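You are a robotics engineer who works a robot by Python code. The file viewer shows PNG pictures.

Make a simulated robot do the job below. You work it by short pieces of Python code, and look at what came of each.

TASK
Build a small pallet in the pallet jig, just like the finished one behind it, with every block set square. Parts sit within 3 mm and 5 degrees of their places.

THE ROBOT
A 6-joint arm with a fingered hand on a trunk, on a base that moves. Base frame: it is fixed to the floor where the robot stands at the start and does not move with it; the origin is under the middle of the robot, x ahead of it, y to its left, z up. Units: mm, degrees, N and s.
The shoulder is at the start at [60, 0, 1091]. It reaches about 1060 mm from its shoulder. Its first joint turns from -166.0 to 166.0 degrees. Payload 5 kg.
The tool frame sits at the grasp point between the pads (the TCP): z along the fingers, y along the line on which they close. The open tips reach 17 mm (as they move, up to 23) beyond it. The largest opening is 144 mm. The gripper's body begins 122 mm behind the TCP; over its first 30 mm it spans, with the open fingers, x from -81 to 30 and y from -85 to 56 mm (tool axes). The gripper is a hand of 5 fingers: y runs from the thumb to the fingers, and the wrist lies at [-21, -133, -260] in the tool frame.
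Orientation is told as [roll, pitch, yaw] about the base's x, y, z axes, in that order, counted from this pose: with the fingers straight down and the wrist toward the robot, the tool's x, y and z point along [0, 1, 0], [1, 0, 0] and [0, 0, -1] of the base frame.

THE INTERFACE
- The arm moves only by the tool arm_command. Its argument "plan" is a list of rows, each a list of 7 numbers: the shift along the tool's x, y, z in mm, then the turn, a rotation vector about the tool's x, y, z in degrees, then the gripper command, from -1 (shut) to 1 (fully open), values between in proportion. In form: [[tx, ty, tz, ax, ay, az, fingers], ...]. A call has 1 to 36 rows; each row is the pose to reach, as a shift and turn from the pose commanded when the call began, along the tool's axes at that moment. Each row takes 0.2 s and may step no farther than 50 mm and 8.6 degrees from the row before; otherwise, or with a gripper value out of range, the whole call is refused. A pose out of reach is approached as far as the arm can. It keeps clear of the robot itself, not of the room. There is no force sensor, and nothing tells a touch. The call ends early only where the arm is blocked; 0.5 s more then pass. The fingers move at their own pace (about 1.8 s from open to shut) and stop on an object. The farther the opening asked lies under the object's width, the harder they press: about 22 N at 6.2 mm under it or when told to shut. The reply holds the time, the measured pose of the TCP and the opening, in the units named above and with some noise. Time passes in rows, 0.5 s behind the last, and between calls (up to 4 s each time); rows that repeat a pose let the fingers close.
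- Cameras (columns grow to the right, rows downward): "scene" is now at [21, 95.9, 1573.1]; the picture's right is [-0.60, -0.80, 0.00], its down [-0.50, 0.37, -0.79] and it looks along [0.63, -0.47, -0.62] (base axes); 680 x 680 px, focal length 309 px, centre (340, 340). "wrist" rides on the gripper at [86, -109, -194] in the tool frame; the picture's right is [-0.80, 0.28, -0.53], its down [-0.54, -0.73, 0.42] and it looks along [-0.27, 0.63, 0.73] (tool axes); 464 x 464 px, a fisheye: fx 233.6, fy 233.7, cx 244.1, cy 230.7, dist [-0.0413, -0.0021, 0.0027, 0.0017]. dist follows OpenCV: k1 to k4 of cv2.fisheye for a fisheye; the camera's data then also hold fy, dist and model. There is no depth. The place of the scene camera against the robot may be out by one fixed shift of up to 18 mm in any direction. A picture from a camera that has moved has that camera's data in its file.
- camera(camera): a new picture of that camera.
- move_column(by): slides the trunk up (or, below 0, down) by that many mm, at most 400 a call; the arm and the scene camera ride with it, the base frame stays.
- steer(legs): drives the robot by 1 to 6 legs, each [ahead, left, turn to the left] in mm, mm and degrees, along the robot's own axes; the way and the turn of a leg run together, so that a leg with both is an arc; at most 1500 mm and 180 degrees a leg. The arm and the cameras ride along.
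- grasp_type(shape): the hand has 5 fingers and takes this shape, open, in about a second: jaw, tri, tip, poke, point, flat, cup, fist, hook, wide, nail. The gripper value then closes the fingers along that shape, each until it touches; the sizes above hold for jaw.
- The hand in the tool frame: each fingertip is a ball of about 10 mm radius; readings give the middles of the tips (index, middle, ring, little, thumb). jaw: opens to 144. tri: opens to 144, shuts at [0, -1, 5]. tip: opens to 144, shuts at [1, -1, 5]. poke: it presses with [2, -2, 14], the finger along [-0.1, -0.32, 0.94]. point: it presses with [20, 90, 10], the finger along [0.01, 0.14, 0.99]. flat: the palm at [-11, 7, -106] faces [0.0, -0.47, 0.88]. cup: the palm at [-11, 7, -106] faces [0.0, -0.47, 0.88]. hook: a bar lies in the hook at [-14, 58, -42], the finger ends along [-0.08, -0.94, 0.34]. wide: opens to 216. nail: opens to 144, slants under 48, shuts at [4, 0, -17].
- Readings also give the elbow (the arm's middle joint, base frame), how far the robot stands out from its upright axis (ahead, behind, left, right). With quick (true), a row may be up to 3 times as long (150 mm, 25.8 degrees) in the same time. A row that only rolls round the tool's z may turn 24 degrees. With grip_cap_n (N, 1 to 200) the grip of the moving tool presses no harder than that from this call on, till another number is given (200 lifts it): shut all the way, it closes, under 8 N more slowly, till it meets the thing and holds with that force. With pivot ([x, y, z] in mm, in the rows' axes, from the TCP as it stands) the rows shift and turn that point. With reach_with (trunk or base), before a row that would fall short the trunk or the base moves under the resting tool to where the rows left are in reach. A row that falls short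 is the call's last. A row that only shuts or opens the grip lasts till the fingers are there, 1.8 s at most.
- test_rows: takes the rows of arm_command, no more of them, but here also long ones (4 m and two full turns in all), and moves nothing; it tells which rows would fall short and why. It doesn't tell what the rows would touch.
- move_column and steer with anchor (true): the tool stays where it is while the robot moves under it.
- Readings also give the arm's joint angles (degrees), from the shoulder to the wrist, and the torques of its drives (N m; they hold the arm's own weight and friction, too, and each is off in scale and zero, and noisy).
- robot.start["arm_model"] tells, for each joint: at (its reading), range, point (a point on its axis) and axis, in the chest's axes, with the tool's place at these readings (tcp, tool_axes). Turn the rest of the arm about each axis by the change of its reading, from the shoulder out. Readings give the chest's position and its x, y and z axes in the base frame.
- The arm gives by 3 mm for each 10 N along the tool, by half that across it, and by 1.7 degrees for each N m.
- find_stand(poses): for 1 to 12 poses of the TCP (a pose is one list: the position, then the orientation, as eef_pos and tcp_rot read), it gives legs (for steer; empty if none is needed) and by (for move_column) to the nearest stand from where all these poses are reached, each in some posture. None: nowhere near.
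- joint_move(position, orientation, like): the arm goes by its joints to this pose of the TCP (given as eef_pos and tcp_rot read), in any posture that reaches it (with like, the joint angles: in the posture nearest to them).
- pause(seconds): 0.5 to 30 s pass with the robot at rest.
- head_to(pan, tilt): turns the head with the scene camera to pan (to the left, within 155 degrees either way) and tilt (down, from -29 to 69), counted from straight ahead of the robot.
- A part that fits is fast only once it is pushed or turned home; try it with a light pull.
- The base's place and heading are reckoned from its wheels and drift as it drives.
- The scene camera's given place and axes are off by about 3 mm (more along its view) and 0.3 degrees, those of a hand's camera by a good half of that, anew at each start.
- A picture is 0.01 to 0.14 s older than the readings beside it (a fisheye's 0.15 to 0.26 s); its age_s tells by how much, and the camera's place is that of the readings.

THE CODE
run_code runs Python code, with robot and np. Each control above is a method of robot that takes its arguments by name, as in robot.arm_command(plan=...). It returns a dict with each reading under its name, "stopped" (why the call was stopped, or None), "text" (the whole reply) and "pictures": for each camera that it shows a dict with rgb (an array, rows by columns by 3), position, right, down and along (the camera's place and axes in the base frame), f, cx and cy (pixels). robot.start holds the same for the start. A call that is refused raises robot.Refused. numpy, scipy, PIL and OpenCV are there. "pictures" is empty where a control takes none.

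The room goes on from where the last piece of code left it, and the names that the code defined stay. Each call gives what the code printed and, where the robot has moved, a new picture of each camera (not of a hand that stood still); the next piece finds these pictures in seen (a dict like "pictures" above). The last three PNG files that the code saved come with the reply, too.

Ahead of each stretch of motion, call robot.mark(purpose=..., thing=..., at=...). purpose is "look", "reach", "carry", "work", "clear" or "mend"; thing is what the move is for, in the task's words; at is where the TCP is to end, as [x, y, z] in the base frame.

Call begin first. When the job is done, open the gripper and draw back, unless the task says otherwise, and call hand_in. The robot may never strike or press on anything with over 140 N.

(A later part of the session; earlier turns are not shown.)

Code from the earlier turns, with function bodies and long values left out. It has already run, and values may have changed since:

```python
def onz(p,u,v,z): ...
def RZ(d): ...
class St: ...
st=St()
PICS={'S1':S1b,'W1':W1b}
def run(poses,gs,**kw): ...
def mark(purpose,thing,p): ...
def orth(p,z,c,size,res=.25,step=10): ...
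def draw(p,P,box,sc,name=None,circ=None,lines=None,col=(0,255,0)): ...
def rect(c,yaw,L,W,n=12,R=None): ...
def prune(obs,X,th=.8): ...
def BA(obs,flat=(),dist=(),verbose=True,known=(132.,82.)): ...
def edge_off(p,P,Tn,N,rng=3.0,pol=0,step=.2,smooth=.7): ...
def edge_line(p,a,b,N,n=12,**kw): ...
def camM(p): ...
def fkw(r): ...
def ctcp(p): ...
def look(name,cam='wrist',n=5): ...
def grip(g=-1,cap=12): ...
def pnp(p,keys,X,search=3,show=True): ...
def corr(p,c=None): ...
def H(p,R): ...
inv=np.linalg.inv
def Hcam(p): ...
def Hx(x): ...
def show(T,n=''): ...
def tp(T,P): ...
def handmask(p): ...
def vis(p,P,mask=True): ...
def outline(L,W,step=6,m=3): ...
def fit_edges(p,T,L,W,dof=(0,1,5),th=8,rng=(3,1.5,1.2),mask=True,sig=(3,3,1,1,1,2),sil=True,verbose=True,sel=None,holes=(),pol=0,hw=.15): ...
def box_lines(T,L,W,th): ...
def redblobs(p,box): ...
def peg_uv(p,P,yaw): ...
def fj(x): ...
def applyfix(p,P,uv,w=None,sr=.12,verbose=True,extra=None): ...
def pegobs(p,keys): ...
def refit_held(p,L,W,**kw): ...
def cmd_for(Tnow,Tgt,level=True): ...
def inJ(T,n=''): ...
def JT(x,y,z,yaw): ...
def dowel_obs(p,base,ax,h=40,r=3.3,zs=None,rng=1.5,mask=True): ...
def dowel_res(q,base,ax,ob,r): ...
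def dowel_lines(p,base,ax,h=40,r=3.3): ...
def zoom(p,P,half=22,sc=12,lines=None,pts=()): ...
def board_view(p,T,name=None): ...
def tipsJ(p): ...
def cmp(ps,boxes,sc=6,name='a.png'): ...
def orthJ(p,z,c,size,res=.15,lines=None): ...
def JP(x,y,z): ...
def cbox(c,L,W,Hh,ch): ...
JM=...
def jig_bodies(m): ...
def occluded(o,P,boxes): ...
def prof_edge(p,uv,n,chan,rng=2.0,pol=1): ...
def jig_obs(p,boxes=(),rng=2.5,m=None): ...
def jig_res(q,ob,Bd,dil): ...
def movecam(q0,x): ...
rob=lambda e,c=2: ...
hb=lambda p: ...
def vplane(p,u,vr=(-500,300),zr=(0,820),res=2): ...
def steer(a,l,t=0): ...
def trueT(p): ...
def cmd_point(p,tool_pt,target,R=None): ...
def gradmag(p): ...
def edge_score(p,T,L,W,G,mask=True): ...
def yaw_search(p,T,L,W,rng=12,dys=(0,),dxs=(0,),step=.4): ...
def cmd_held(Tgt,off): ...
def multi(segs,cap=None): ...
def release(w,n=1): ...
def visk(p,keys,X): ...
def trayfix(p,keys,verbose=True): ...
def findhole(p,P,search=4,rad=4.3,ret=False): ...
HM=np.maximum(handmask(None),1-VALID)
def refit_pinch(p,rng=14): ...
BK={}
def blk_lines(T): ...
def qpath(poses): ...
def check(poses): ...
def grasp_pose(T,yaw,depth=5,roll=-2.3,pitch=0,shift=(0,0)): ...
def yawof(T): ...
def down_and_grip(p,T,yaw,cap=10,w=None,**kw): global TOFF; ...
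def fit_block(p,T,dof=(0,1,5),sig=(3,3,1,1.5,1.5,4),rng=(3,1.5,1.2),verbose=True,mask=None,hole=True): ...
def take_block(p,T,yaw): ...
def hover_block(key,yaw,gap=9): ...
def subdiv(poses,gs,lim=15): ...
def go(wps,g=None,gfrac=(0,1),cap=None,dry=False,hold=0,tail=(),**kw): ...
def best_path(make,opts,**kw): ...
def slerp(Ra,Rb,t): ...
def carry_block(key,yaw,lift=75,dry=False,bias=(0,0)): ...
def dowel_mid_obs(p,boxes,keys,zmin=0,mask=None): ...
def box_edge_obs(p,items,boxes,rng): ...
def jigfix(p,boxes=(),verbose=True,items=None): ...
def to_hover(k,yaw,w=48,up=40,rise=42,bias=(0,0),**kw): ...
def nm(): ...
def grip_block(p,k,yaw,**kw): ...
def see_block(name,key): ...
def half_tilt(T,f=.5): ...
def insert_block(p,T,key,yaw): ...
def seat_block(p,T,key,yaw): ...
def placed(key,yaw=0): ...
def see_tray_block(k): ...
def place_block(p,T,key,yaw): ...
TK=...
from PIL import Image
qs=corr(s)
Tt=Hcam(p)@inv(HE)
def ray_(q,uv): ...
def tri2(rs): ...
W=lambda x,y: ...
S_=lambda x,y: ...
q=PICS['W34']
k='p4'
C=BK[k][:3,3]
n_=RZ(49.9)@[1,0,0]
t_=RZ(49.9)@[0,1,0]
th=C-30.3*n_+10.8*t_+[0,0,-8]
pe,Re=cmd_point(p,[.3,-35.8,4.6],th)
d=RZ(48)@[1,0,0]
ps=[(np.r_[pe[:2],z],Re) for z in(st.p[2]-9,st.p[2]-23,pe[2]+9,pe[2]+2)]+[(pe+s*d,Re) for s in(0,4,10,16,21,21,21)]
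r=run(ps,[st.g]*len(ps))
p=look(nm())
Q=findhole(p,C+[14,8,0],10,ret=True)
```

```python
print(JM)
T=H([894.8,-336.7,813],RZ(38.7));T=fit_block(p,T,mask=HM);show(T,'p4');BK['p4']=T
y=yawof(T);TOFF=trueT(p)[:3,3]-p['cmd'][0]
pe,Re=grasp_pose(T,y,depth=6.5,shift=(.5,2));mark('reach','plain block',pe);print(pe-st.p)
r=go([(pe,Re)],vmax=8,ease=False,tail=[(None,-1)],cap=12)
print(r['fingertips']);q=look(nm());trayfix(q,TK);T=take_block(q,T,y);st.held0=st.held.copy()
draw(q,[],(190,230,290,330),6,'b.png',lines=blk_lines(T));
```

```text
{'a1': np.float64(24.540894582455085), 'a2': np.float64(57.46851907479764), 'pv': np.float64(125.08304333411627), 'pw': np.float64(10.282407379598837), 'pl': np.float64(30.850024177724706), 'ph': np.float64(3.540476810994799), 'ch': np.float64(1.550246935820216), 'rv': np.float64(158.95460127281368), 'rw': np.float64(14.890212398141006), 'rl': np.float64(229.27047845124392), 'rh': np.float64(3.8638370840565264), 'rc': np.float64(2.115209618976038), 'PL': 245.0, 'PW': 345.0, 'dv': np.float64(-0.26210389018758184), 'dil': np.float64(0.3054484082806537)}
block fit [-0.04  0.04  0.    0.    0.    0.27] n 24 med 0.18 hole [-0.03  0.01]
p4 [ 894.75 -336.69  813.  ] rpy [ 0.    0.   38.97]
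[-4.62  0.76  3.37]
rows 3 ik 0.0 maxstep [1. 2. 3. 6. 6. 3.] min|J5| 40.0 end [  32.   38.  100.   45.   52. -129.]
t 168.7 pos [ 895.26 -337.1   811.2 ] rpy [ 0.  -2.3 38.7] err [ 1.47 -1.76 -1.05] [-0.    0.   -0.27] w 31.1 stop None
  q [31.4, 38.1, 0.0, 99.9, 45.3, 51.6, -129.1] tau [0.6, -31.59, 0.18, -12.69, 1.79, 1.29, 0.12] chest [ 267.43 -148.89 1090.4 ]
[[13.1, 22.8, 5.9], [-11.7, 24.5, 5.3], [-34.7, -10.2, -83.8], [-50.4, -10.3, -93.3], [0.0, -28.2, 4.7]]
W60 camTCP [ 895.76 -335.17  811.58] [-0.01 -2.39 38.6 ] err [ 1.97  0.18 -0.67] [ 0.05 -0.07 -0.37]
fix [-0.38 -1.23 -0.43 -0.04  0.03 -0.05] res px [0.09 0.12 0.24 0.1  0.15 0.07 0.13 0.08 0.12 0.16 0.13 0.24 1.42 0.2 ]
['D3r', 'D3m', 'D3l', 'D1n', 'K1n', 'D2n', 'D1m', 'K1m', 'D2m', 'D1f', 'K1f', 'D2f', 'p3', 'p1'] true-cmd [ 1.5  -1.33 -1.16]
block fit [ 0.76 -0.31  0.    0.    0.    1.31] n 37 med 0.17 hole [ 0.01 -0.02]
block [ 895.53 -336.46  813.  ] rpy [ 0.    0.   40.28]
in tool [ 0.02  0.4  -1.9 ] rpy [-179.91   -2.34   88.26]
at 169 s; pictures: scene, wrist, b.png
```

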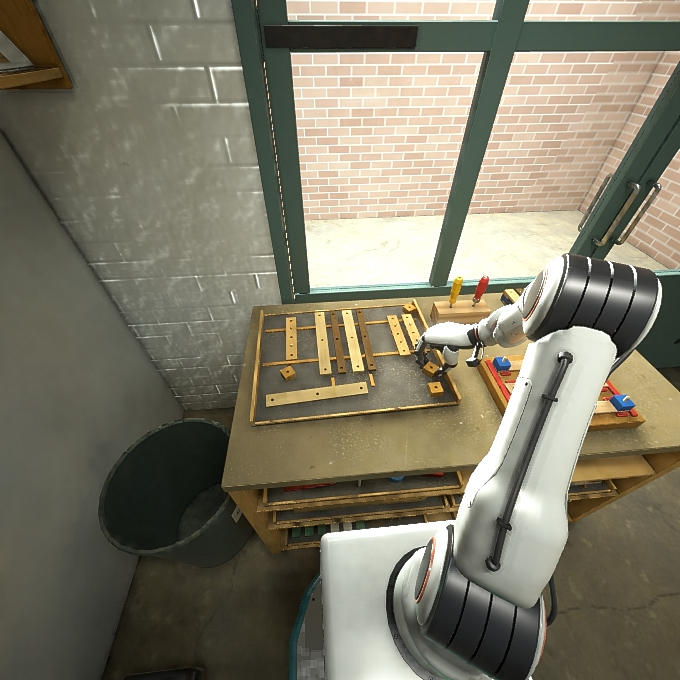

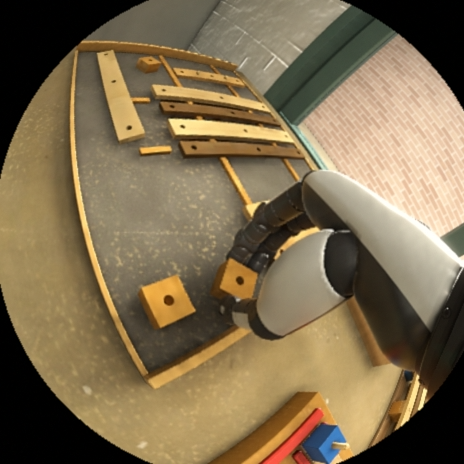

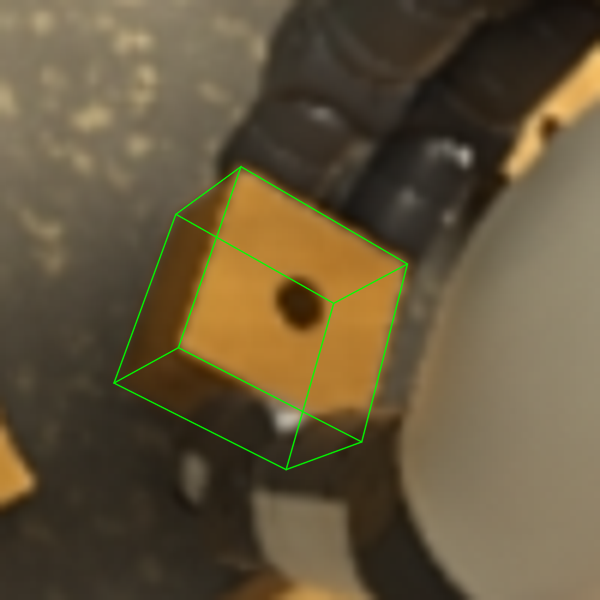

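```python
key=(0,-1);carry_block(key,0);p,T=see_block(nm(),key)
```

```text
rows 17 ik 0.0 maxstep [4. 5. 8. 3. 3. 4.] min|J5| 52.0 end [ 65.  63.  42.  20.  73. -98.]
t 173.2 pos [ 779.06 -810.84  900.8 ] rpy [ 0.3 -2.4 -2.6] err [ 0.58 -3.51  0.41] [ 0.32 -0.08  0.05] w 30.2 stop None
  q [64.9, 63.2, 0.0, 40.4, 19.2, 73.5, -97.9] tau [-0.46, -41.46, -0.49, -17.12, 2.31, 0.5, 0.12] chest [ 267.31 -150.91 1089.6 ]
W61 camTCP [ 780.58 -809.21  900.79] [ 0.26 -2.54 -2.71] err [ 2.11 -1.87  0.4 ] [ 0.27 -0.21 -0.07]
block fit [ 0.02 -0.26  0.18 -0.45  0.3   1.14] n 35 med 0.15 hole [-0.1 -0. ]
jigfix [-1.77  0.84 -1.1   0.02  0.02  0.01] [(84, 0.19), (28, 0.46), (223, 0.2)] sd [0.31 0.36 0.23] true-cmd [ 0.28 -0.95 -0.75]
block [   0.31 -134.32   82.02] rpy [-0.16  0.12  1.08]
bottom hole - dowel [ 0.26 -1.99  9.92] [[13.1, 22.8, 5.9], [-12.9, 24.6, 4.0], [-35.3, -6.5, -92.6], [-51.8, -7.9, -100.0], [0.0, -28.2, 4.7]]
at 173 s; pictures: scene, wrist, a.png
```

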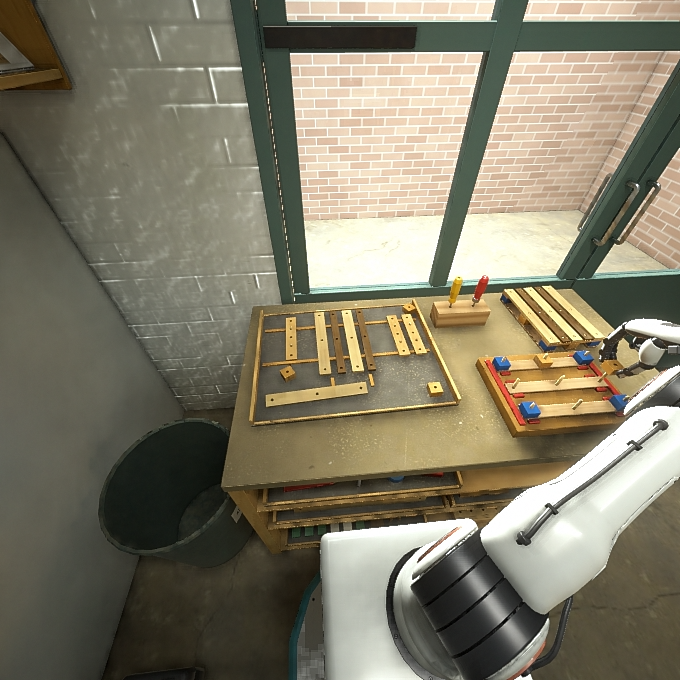

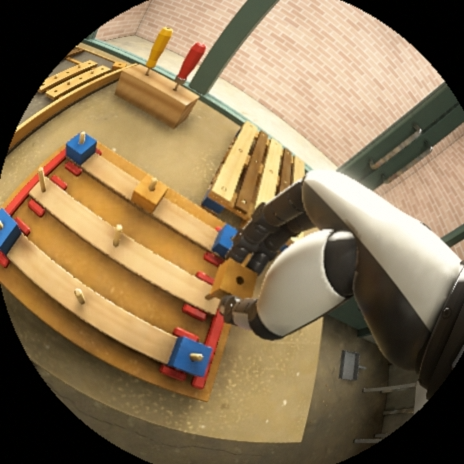

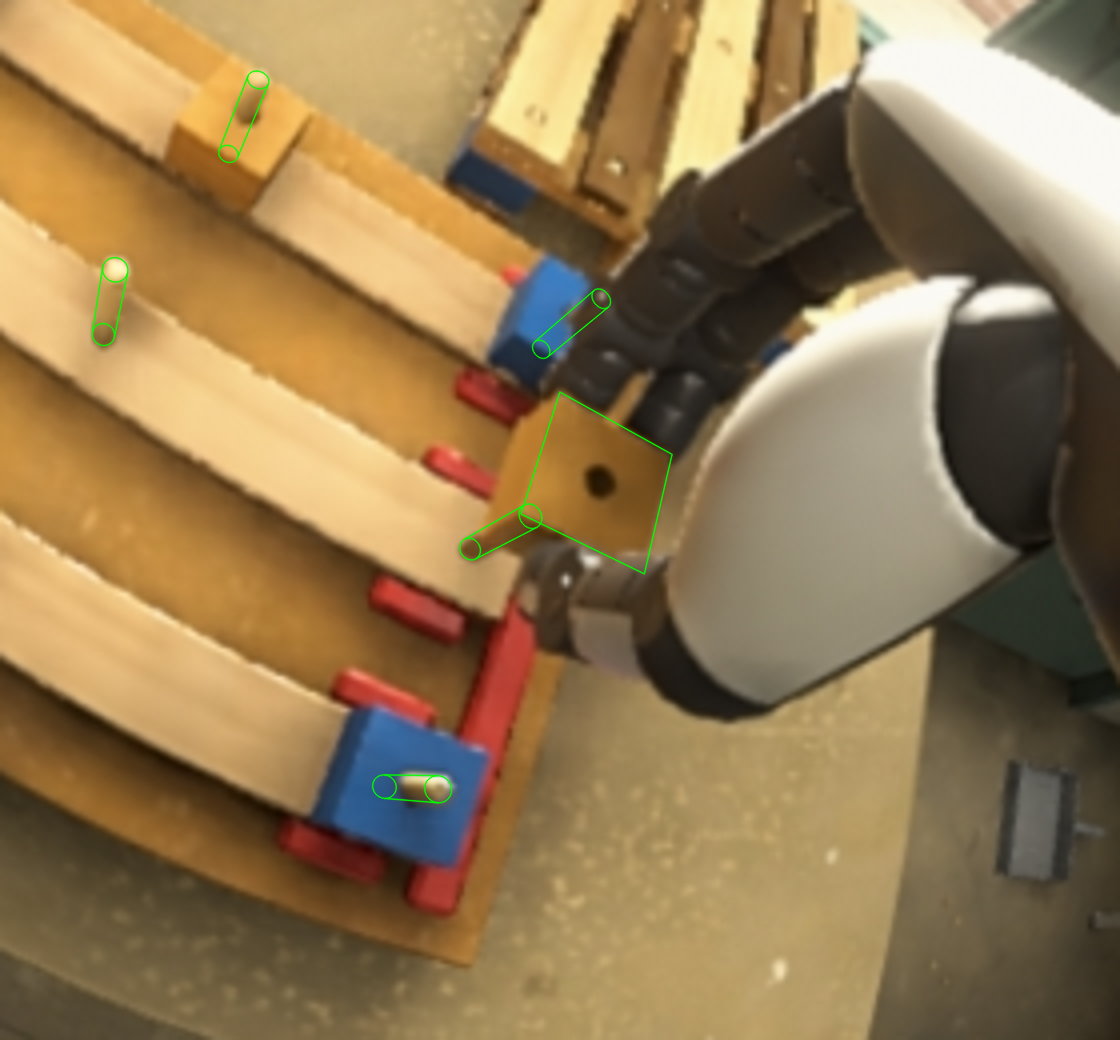

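```python
p,T=place_block(p,T,key,0)
```

```text
rows 4 ik 0.0 maxstep [0. 2. 4. 1. 2. 0.] min|J5| 70.0 end [ 65.  61.  45.  21.  70. -98.]
t 174.3 pos [ 779.3  -807.84  892.6 ] rpy [ 0.2 -2.3 -3.6] err [ 1.05 -2.48 -0.37] [0.14 0.09 0.12] w 30.1 stop None
  q [64.8, 62.2, 0.0, 43.3, 20.4, 71.2, -97.4] tau [0.54, -41.11, -0.33, -17.65, 2.33, 0.42, 0.11] chest [ 267.31 -150.91 1089.6 ]
W62 camTCP [ 779.29 -806.98  893.85] [ 0.4  -2.32 -3.63] err [ 1.05 -1.61  0.88] [0.34 0.05 0.1 ]
block fit [-0.26 -0.5   0.17  0.95  0.02  1.33] n 34 med 0.22 hole [-0.04 -0.05]
jigfix [-0.7   2.15 -1.08  0.03 -0.01  0.03] [(80, 0.22), (29, 0.48), (220, 0.2)] sd [0.3  0.35 0.23] true-cmd [ 0.41  0.71 -0.22]
block [  -0.12 -130.93   75.13] rpy [ 1.41 -0.    0.38]
bottom hole - dowel [-0.12  2.06  3.03] [[12.2, 23.4, 6.5], [-13.1, 24.0, 5.2], [-35.3, -6.5, -92.6], [-51.8, -7.9, -100.0], [0.0, -28.2, 4.7]]
t 175.7 pos [ 780.27 -807.97  881.  ] rpy [-0.4 -2.1 -4.2] err [ 1.94 -0.81  0.06] [ 0.27  0.31 -0.12] w 28.4 stop None
  q [64.4, 61.9, 0.0, 45.4, 21.7, 68.0, -97.5] tau [0.16, -40.38, -0.18, -16.52, 2.39, 0.33, 0.06] chest [ 267.31 -150.91 1089.7 ]
W63 camTCP [ 781.27 -806.33  881.23] [-0.58 -2.28 -4.03] err [2.94 0.82 0.28] [0.08 0.15 0.04]
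block fit [-0.65 -0.69  0.05  0.56 -0.57  0.83] n 33 med 0.14 hole [ 0.03 -0.02]
jigfix [-1.28  1.   -1.17  0.05  0.01 -0.02] [(73, 0.25), (29, 0.47), (213, 0.19)] sd [0.29 0.33 0.23] true-cmd [ 1.57  1.91 -0.99]
block [   0.75 -131.66   62.22] rpy [ 0.05 -0.47 -0.61]
bottom hole - dowel [ 0.94  0.76 -9.88] [[12.2, 23.4, 6.5], [-13.1, 24.0, 5.2], [-35.3, -6.5, -92.6], [-51.8, -7.9, -100.0], [-0.7, -29.2, 5.1]]
t 177.2 pos [ 778.14 -808.51  848.9 ] rpy [-0.5 -2.1 -3.7] err [ 0.65 -0.6   1.57] [ 0.18  0.09 -0.24] w 28.4 stop None
  q [64.6, 64.7, 0.0, 45.0, 23.3, 66.4, -99.4] tau [0.48, -38.28, -0.18, -15.48, 1.44, 0.14, 0.11] chest [ 267.13 -150.65 1089.7 ]
W64 camTCP [ 779.28 -808.06  848.82] [-0.56 -2.24 -3.57] err [ 1.79 -0.15  1.49] [ 0.12 -0.05 -0.11]
jigfix [-0.89  1.06 -1.05  0.06  0.01  0.04] [(62, 0.27), (30, 0.5), (202, 0.24)] sd [0.24 0.29 0.22] true-cmd [0.93 1.14 0.34]
no slip [  -0.71 -133.21   29.94] rpy [ 0.08 -0.44 -0.09]
block fit [-0.64 -0.3   0.15  0.    0.   -0.48] n 33 med 0.2 hole [-0.08 -0.04]
seated [  -0.64 -132.7    30.25] rpy [ 0.    0.   -0.56]
at 177 s; pictures: scene, wrist, a.png
```

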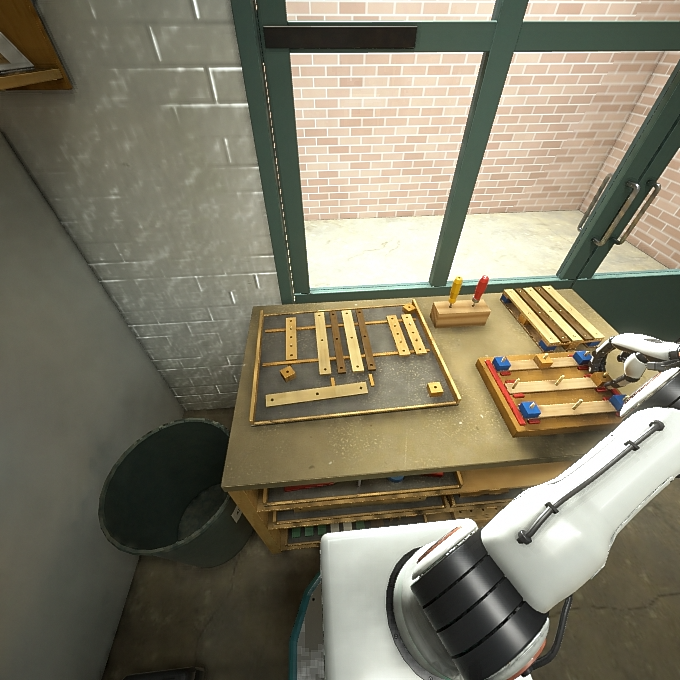

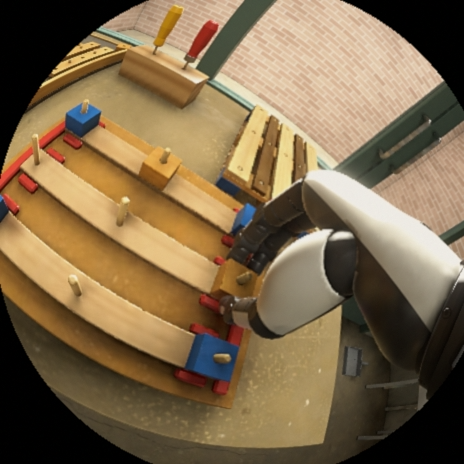

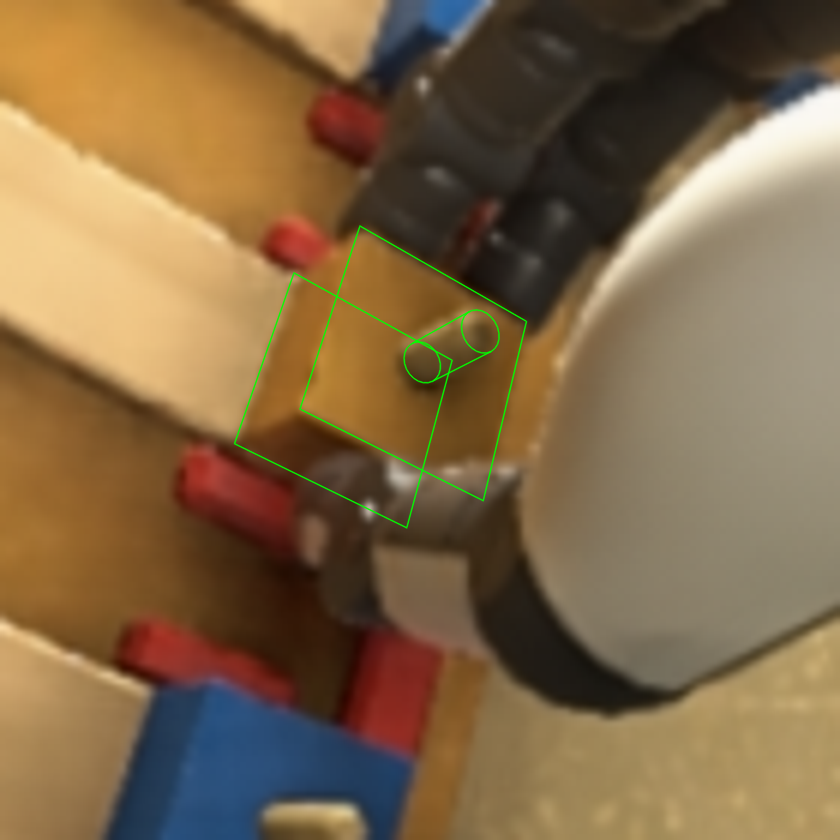

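```python
placed(key);release(48);k='p3';TOFF=np.array([2.5,1.5,1.])
r=to_hover(k,2,w=48,depth=6.5);TK.remove('p3');p=see_tray_block(k)
```

```text
t 178.9 pos [ 779.59 -808.8   845.8 ] rpy [-0.5 -2.1 -3.7] err [ 2.1  -0.89 -1.53] [ 0.18  0.09 -0.24] w 45.9 stop None
  q [64.7, 64.8, 0.0, 45.1, 23.4, 66.3, -99.5] tau [0.15, -41.77, -0.61, -17.04, 2.2, 0.33, 0.15] chest [ 267.31 -150.91 1089.7 ]
rows 17 ik 0.0 maxstep [ 4.  7. 12.  9.  5.  5.] min|J5| 23.0 end [  30.   16.  129.   84.   23. -121.]
t 183.2 pos [ 821.77 -328.81  849.7 ] rpy [-0.  -2.1  1.7] err [ 4.1  -1.59 -0.82] [-0.01  0.2  -0.3 ] w 45.9 stop None
  q [29.7, 16.6, 0.0, 128.2, 82.4, 22.6, -119.6] tau [0.69, -22.09, 0.14, -12.92, 0.89, 1.14, 0.08] chest [ 267.59 -147.69 1090.2 ]
W65 camTCP [ 820.65 -328.14  851.92] [ 0.07 -2.21  1.73] err [ 2.97 -0.93  1.39] [ 0.07  0.09 -0.27]
fix [ 0.94  1.79 -0.96  0.01  0.06 -0.07] res px [0.17 0.11 0.28 0.15 0.17 0.33 0.08 0.05 0.13 0.09 0.05 0.14 0.09 0.05 0.33 0.17]
['C2n', 'C2m', 'C2f', 'C3m', 'C3f', 'D3r', 'D3m', 'D1n', 'K1n', 'D2n', 'D1m', 'K1m', 'D2m', 'D1f', 'K1f', 'D2f'] true-cmd [3.58 0.74 0.32]
block fit [-0.63 -0.36  0.    0.    0.   -1.13] n 39 med 0.13 hole [-0.03 -0.01]
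p3 [ 819.06 -326.11  813.  ] rpy [0.   0.   0.75]
at 183 s; pictures: scene, wrist, a.png
```

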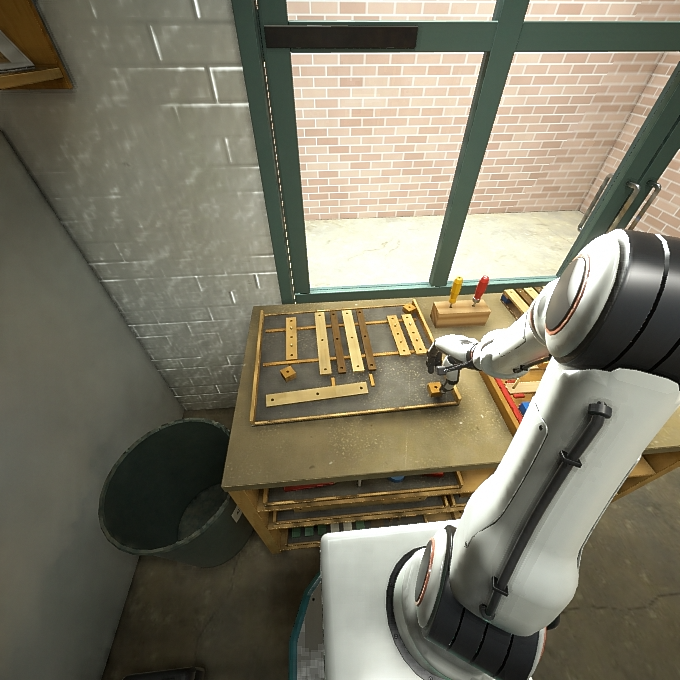

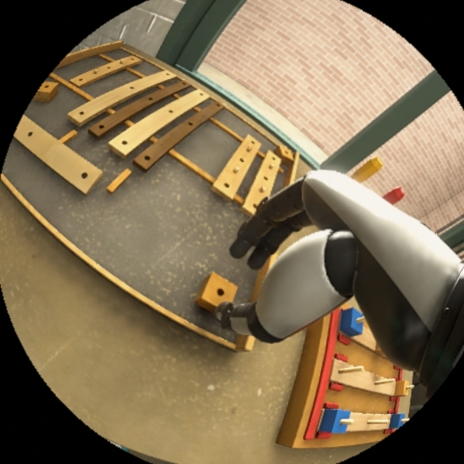

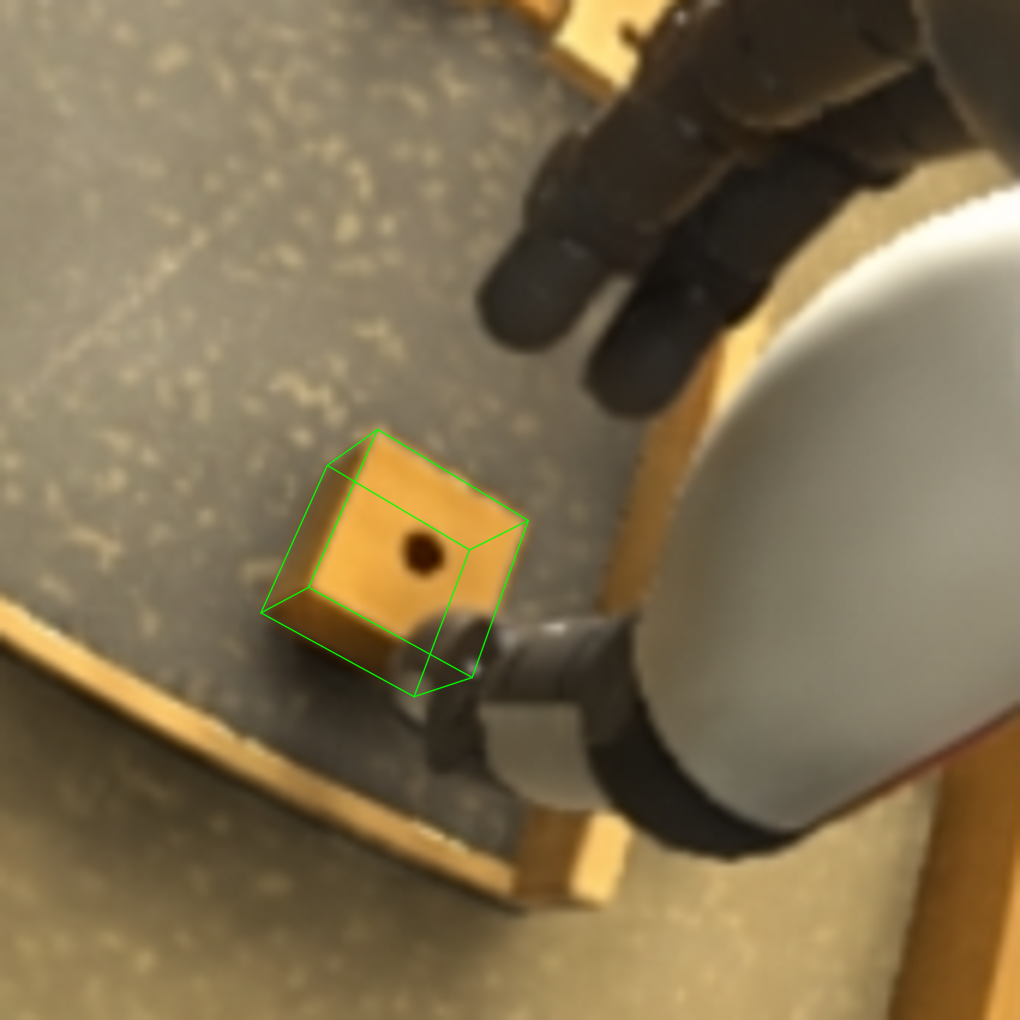

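```python
q,T=grip_block(p,k,1,depth=7,w=45,cap=12)
```

```text
rows 6 ik 0.0 maxstep [0. 2. 1. 5. 0. 5.] min|J5| 23.0 end [  30.   22.  129.  100.   23. -138.]
t 185.9 pos [ 817.27 -328.09  810.2 ] rpy [ 0.  -2.3  0.7] err [ 1.3  -1.25 -0.5 ] [ 0.  -0.  -0.3] w 28.5 stop None
  q [29.7, 21.7, 0.0, 129.2, 101.1, 23.2, -138.8] tau [-0.22, -24.01, -0.39, -11.67, 0.8, 1.68, 0.07] chest [ 267.69 -147.66 1090.2 ]
[[13.2, 24.3, 5.8], [-12.4, 25.9, 4.9], [-34.9, -9.7, -85.1], [-50.5, -9.4, -93.9], [0.6, -27.7, 5.3]]
W66 camTCP [ 818.08 -326.33  811.05] [ 0.05 -2.46  0.68] err [2.1  0.51 0.35] [ 0.05 -0.16 -0.32]
fix [-0.55  0.05 -0.5   0.02  0.01 -0.05] res px [0.09 0.1  0.19 0.12 0.1  0.18 0.06 0.2  0.05 0.17 0.06 0.08 0.01 0.18 0.1 ]
['C2n', 'C2m', 'C2f', 'C3m', 'C3f', 'D3r', 'D1n', 'K1n', 'D2n', 'D1m', 'K1m', 'D2m', 'D1f', 'K1f', 'D2f'] true-cmd [ 1.44  0.51 -0.21]
block fit [-0.24 -0.27  0.    0.    0.    1.68] n 39 med 0.2 hole [-0.15  0.29]
block [ 818.83 -326.39  813.  ] rpy [0.   0.   2.42]
in tool [-0.07  1.52 -2.45] rpy [-179.99   -2.45   88.2 ]
at 186 s; pictures: scene, wrist, b.png
```

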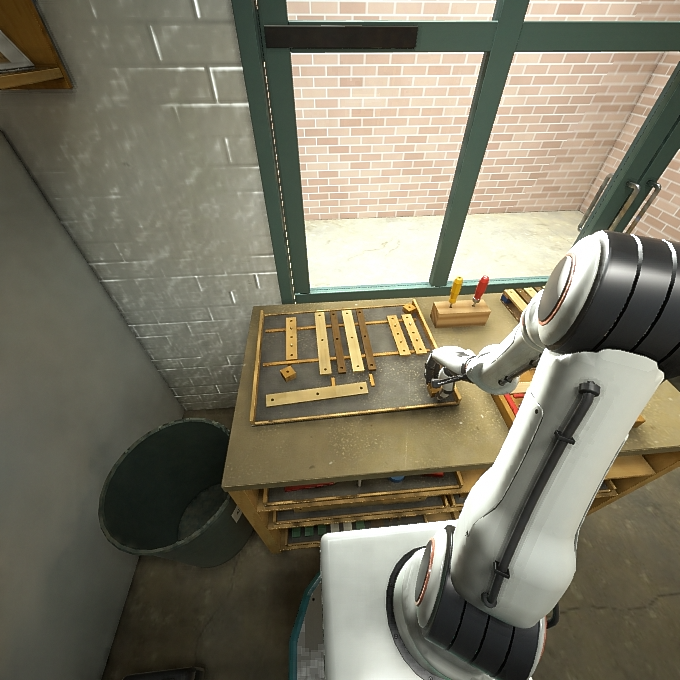

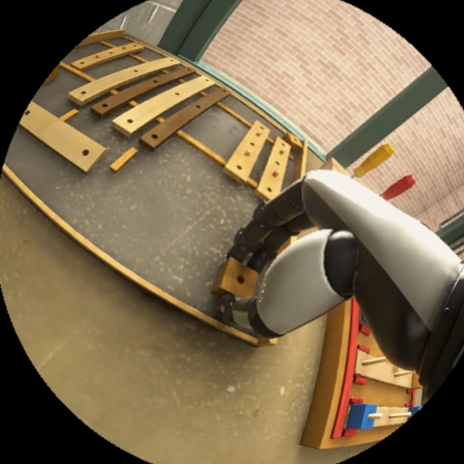

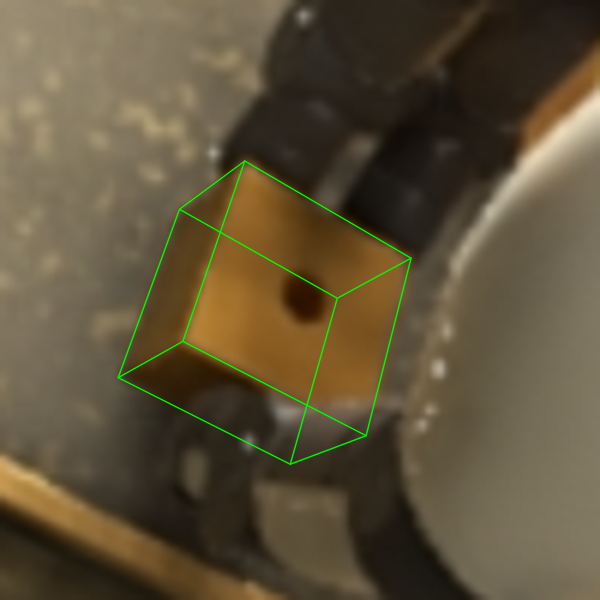

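```python
key=(0,0);carry_block(key,0);p,T=see_block(nm(),key)
```

```text
rows 14 ik 0.0 maxstep [ 4.  4.  7. 13.  4. 12.] min|J5| 23.0 end [  60.   39.   83.   34.   53. -103.]
t 189.5 pos [ 779.78 -676.32  897.7 ] rpy [ 0.1 -2.4 -3. ] err [ 0.33 -1.11 -2.09] [ 0.04  0.04 -0.31] w 29.0 stop None
  q [59.7, 39.2, 0.0, 83.2, 34.9, 53.0, -103.3] tau [-0.86, -34.82, -0.49, -15.76, 1.99, 0.5, 0.06] chest [ 266.92 -149.25 1089.7 ]
W67 camTCP [ 780.84 -674.42  898.38] [ 0.18 -2.62 -2.83] err [ 1.38  0.79 -1.41] [ 0.1  -0.18 -0.13]
block fit [-0.09  0.29  0.14 -0.17 -0.58 -0.02] n 39 med 0.14 hole [-0.26  0.02]
jigfix [-1.38  0.31 -1.7   0.03  0.01 -0.08] [(85, 0.19), (19, 0.44), (183, 0.21)] sd [0.31 0.34 0.24] true-cmd [-0.15  1.03 -3.17]
block [-0.25  0.2  79.58] rpy [-0.03 -0.74 -0.23]
bottom hole - dowel [0.06 0.59 7.48] [[12.2, 24.0, 6.2], [-12.8, 25.0, 5.1], [-34.5, -5.8, -93.0], [-52.8, -8.0, -100.4], [1.3, -26.8, 4.8]]
at 190 s; pictures: scene, wrist, a.png
```

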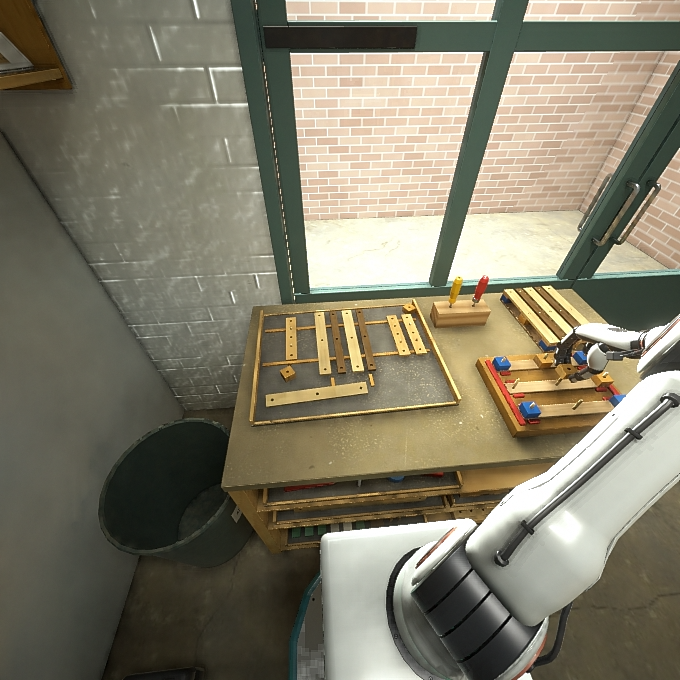

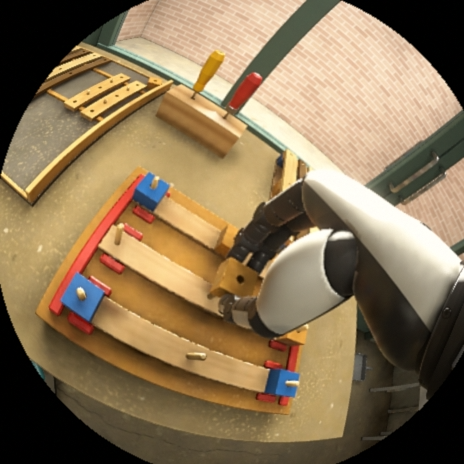

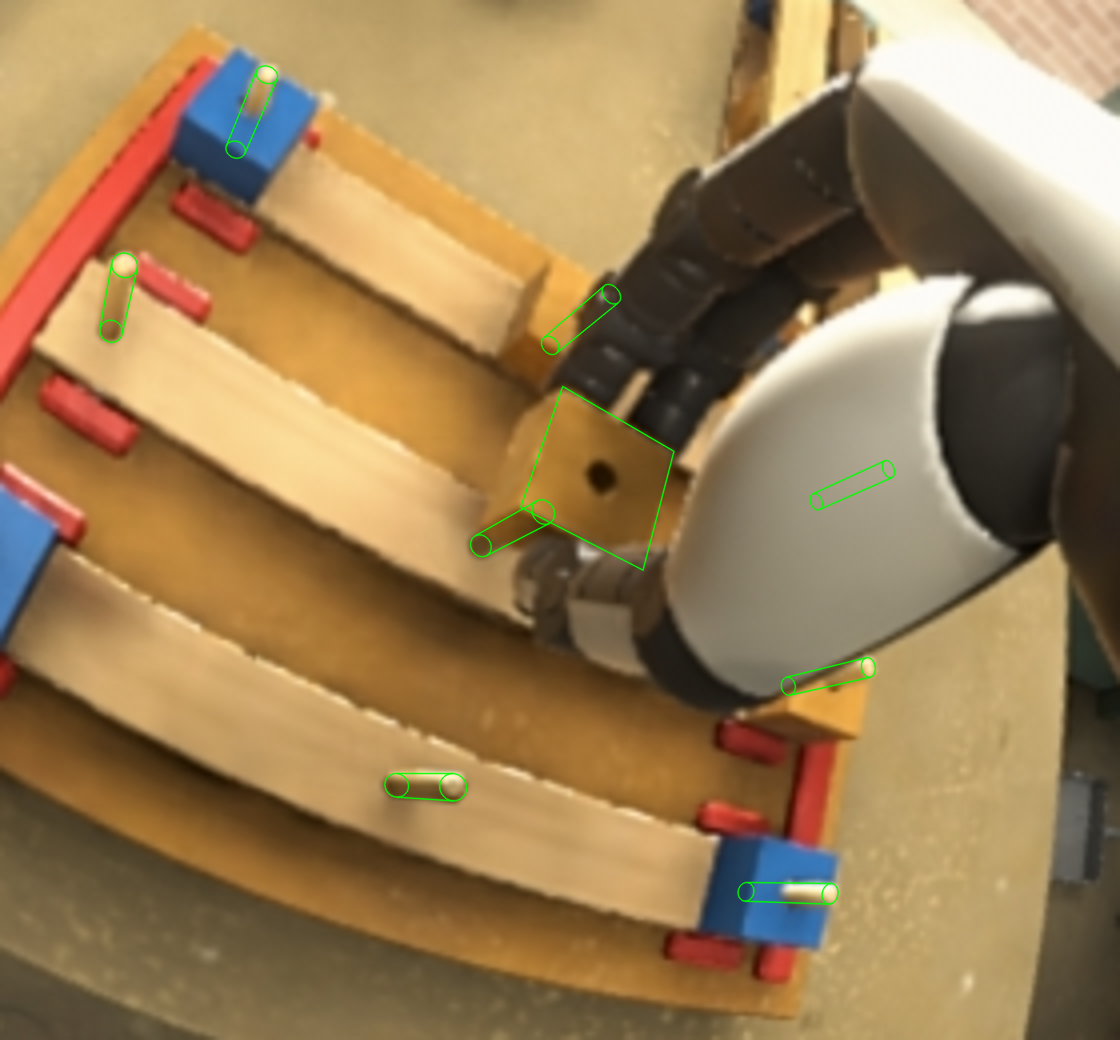

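```python
p,T=place_block(p,T,key,0)
```

```text
rows 4 ik 0.0 maxstep [0. 0. 0. 1. 0. 0.] min|J5| 53.0 end [  60.   40.   83.   34.   53. -103.]
t 190.4 pos [ 780.85 -676.73  893.8 ] rpy [ 0.2 -2.4 -3. ] err [ 1.3  -0.92 -1.02] [ 0.11 -0.33 -0.53] w 29.0 stop None
  q [59.6, 39.8, 0.0, 83.0, 35.2, 52.7, -103.5] tau [-0.21, -35.34, -0.28, -15.17, 1.97, 0.57, 0.12] chest [ 266.94 -149.35 1089.7 ]
W68 camTCP [ 780.4  -674.59  893.22] [ 0.17 -2.48 -2.8 ] err [ 0.84  1.21 -1.6 ] [ 0.08 -0.41 -0.34]
block fit [ 0.04  0.08  0.02  0.29 -0.14  0.87] n 38 med 0.15 hole [-0.22 -0.01]
jigfix [ 0.12  0.99 -1.66  0.04 -0.03 -0.09] [(83, 0.12), (19, 0.43), (182, 0.22)] sd [0.31 0.33 0.24] true-cmd [ 0.92  2.16 -3.26]
block [ 1.04  0.55 74.39] rpy [ 0.44 -0.22  0.68]
bottom hole - dowel [1.13 1.13 2.29] [[12.2, 24.0, 6.2], [-12.8, 25.0, 5.1], [-34.5, -5.8, -93.0], [-52.8, -8.0, -100.4], [1.3, -26.8, 4.8]]
t 191.8 pos [ 780.1  -677.69  880.3 ] rpy [ 0.2 -1.9 -3.3] err [ 1.67 -0.89 -3.24] [ 0.35  0.05 -0.16] w 29.3 stop None
  q [59.7, 40.7, 0.0, 83.0, 35.4, 51.7, -103.2] tau [0.38, -35.38, -0.06, -14.86, 1.84, 0.49, 0.07] chest [ 266.94 -149.35 1089.7 ]
W69 camTCP [ 779.53 -677.09  881.79] [ 0.29 -2.01 -3.34] err [ 1.11 -0.29 -1.76] [ 0.43 -0.06 -0.2 ]
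block fit [ 0.08 -0.17  0.11  0.43 -0.06  1.18] n 37 med 0.13 hole [-0.24 -0.04]
jigfix [-0.69  1.7  -0.21  0.02 -0.01 -0.04] [(82, 0.12), (20, 0.44), (182, 0.23)] sd [0.29 0.32 0.23] true-cmd [ 0.37  1.39 -1.98]
block [-0.56 -1.51 64.47] rpy [0.69 0.35 0.5 ]
bottom hole - dowel [-0.71 -0.82 -7.63] [[12.2, 24.0, 6.2], [-12.8, 25.0, 5.1], [-34.5, -5.8, -93.0], [-52.8, -8.0, -100.4], [1.3, -26.8, 4.8]]
t 193.3 pos [ 779.49 -676.73  848.5 ] rpy [-0.2 -2.3 -3.9] err [ 0.43 -0.89  0.83] [ 0.28 -0.16 -0.27] w 29.3 stop None
  q [59.5, 43.0, 0.0, 84.5, 40.5, 47.9, -106.8] tau [-0.18, -33.69, 0.12, -13.95, 1.64, 0.52, 0.13] chest [ 266.92 -149.25 1089.7 ]
W70 camTCP [ 780.31 -675.05  848.06] [-0.23 -2.4  -3.83] err [1.25 0.78 0.39] [ 0.24 -0.26 -0.21]
jigfix [-0.58 -0.26 -1.2   0.05 -0.03 -0.05] [(81, 0.14), (23, 0.38), (179, 0.27)] sd [0.24 0.27 0.21] true-cmd [ 0.67  0.59 -0.83]
no slip [ 0.36 -1.31 29.76] rpy [ 0.19 -0.04 -0.02]
block fit [-0.18 -0.21  0.33  0.    0.   -0.85] n 38 med 0.27 hole [-0.02 -0.03]
seated [-0.18 -0.61 30.43] rpy [ 0.    0.   -0.87]
at 193 s; pictures: scene, wrist, a.png
```

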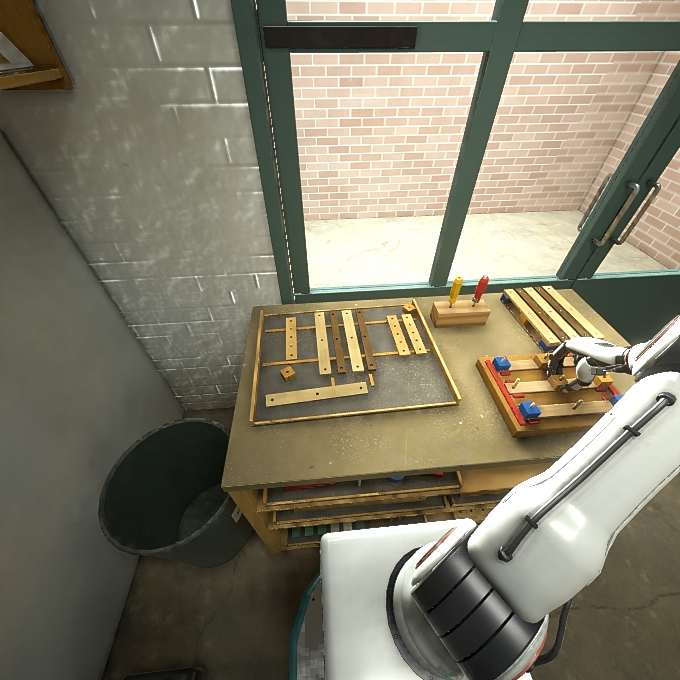

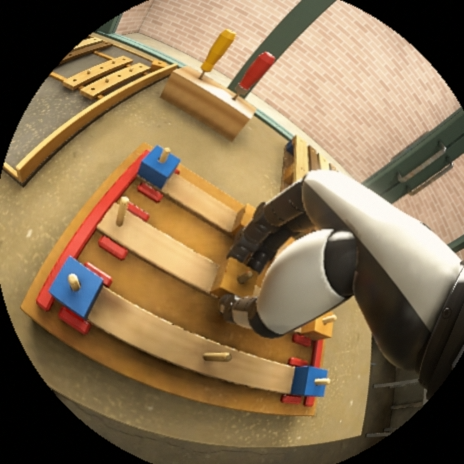

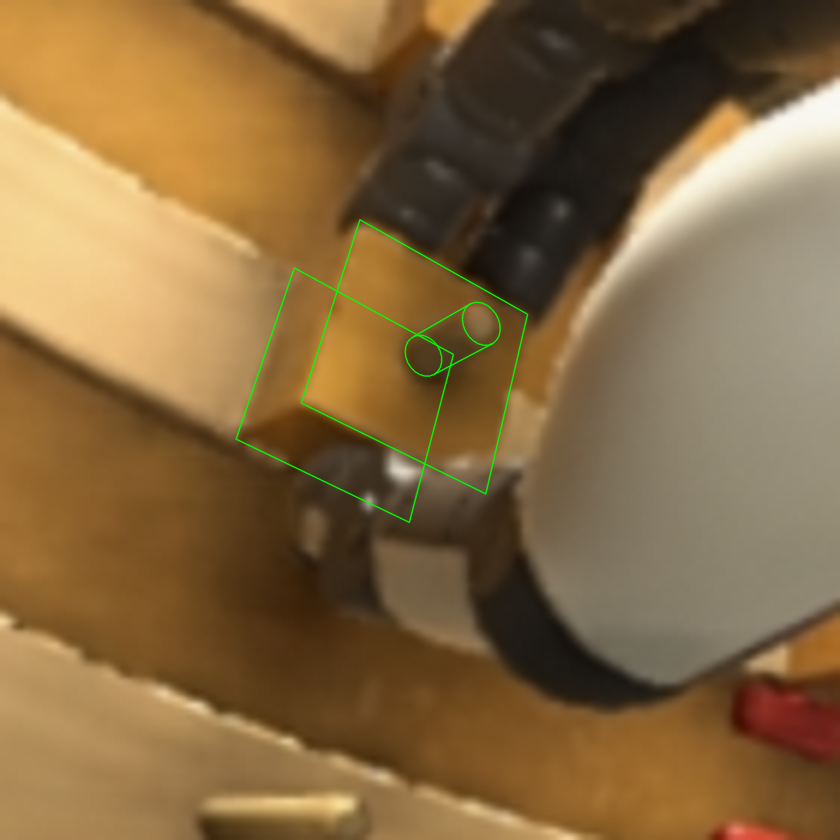

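```python
placed(key);release(48);k='p1';TOFF=np.array([3,0,0.])
r=to_hover(k,119,w=48,depth=7);TK.remove('p1');p=see_tray_block(k)
```

```text
t 195.0 pos [ 778.91 -675.86  846.9 ] rpy [-0.2 -2.4 -3.9] err [-0.15 -0.02 -0.77] [ 0.27 -0.25 -0.27] w 46.4 stop None
  q [59.5, 43.1, 0.0, 84.6, 40.6, 47.9, -106.9] tau [-0.21, -35.33, -0.55, -15.09, 1.76, 0.68, 0.1] chest [ 266.94 -149.35 1089.7 ]
rows 25 ik 0.0 maxstep [4. 5. 7. 3. 4. 5.] min|J5| 48.0 end [ -13.   56.   61.   10.   95. -148.]
t 200.8 pos [925.18 111.36 853.  ] rpy [ -0.1  -2.6 118.8] err [ 4.11 -1.8   1.98] [ 0.31  0.06 -0.2 ] w 46.1 stop None
  q [-12.4, 55.9, 0.0, 60.6, 9.5, 95.3, -148.5] tau [-0.48, -36.94, 0.28, -14.63, 2.31, 1.92, 0.03] chest [ 268.15 -148.15 1092.1 ]
W71 camTCP [926.22 111.17 853.6 ] [ -0.05  -2.51 118.74] err [ 5.16 -1.99  2.58] [ 0.21  0.05 -0.27]
fix [-0.1   1.71 -1.07  0.04  0.01 -0.02] res px [0.25 0.14 0.09 0.18 0.05]
['D3m', 'D3l', 'D1n', 'K1n', 'D1m'] true-cmd [ 5.09 -0.17  1.6 ]
block fit [-0.07  0.01  0.    0.    0.    0.05] n 41 med 0.08 hole [-0.  0.]
p1 [924.24 112.7  813.  ] rpy [ 0.    0.   29.06]
at 201 s; pictures: scene, wrist, a.png
```

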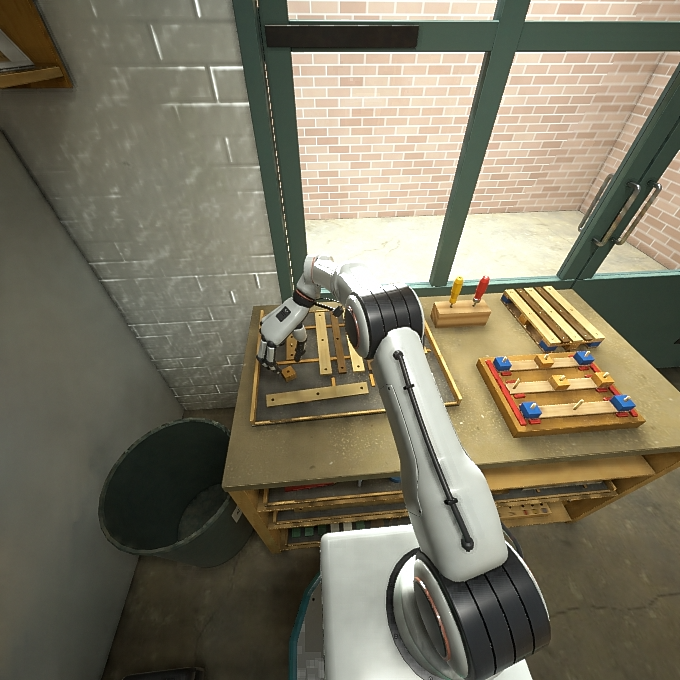

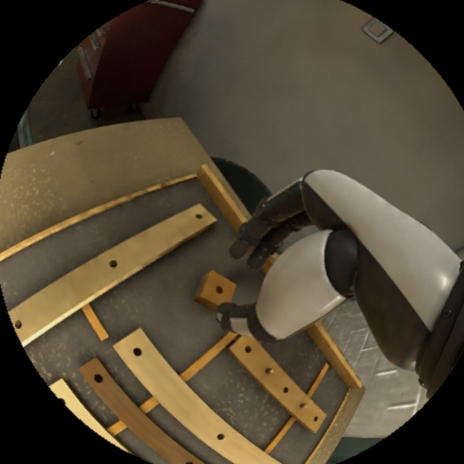

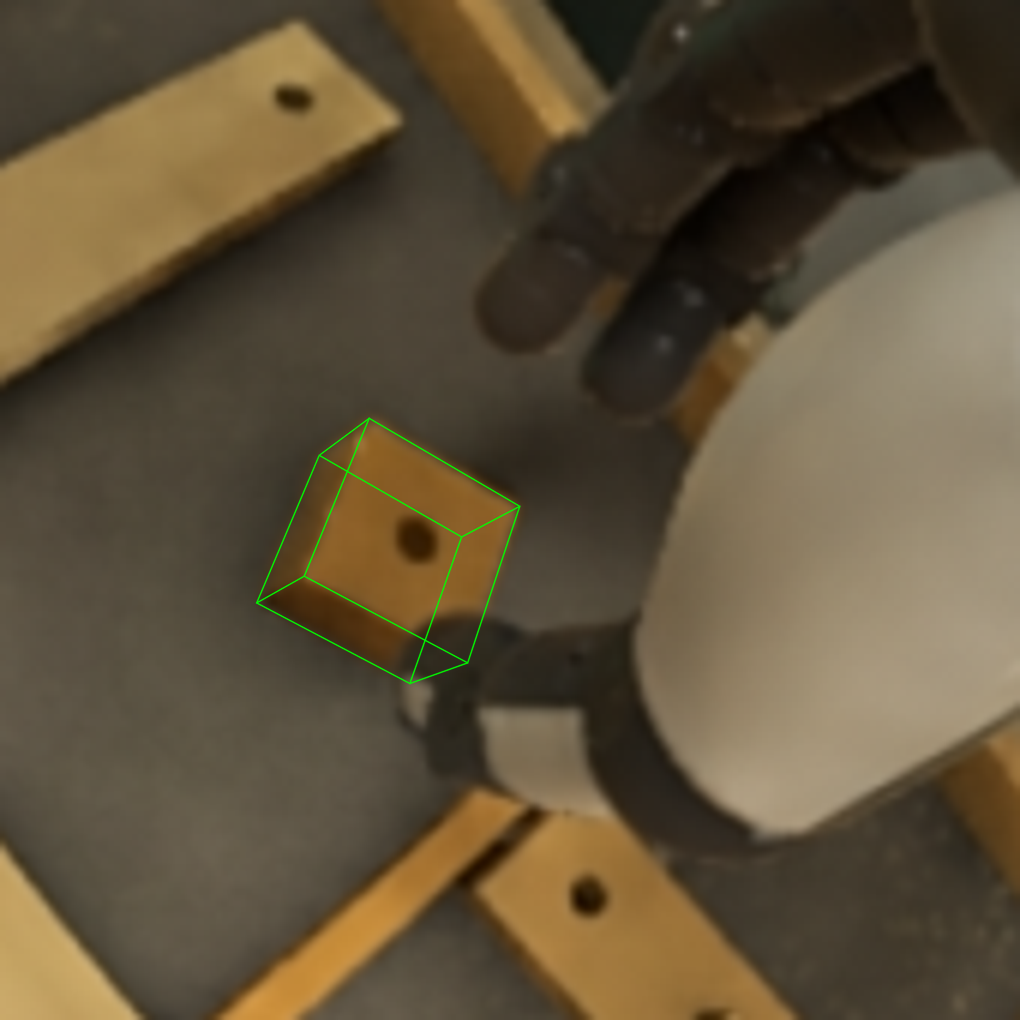

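```python
s=look('S_b7','scene')
Image.fromarray(s['rgb']).crop((460,270,660,450)).resize((1200,1080),Image.BICUBIC).save('a.png')
q,T=grip_block(p,k,119,depth=7,w=45,cap=12)
```

```text
rows 6 ik 0.0 maxstep [0. 1. 1. 1. 1. 0.] min|J5| 91.0 end [ -13.   59.   62.   12.   91. -149.]
t 203.4 pos [923.53 109.92 810.9 ] rpy [ -0.1  -2.4 118.7] err [ 4.62 -3.38  1.48] [ 0.14 -0.04 -0.3 ] w 31.9 stop None
  q [-12.4, 58.9, 0.0, 61.4, 11.5, 91.5, -149.3] tau [0.01, -37.71, -0.23, -13.79, 2.17, 1.92, 0.1] chest [ 268.12 -148.05 1092.  ]
[[12.5, 23.3, 5.2], [-12.3, 25.8, 5.3], [-34.6, -9.6, -85.5], [-51.1, -10.9, -94.6], [-0.3, -27.3, 4.2]]
W72 camTCP [923.29 110.46 811.69] [ -0.04  -2.51 118.81] err [ 4.39 -2.84  2.26] [ 0.2   0.07 -0.2 ]
fix [ 1.12 -1.09 -1.14  0.04  0.01 -0.08] res px [0.36 0.2  0.19 0.3  0.01]
['D3m', 'D3l', 'D1n', 'K1n', 'D1m'] true-cmd [ 5.7  -3.81  1.21]
block fit [-1.63 -0.4   0.    0.    0.    2.42] n 33 med 0.08 hole [-0.05 -0.07]
block [925.38 111.46 813.  ] rpy [  0.     0.   121.49]
in tool [-1.63  1.46 -2.3 ] rpy [-179.82   -2.55   87.23]
at 203 s; pictures: scene, wrist, a.png, b.png
```

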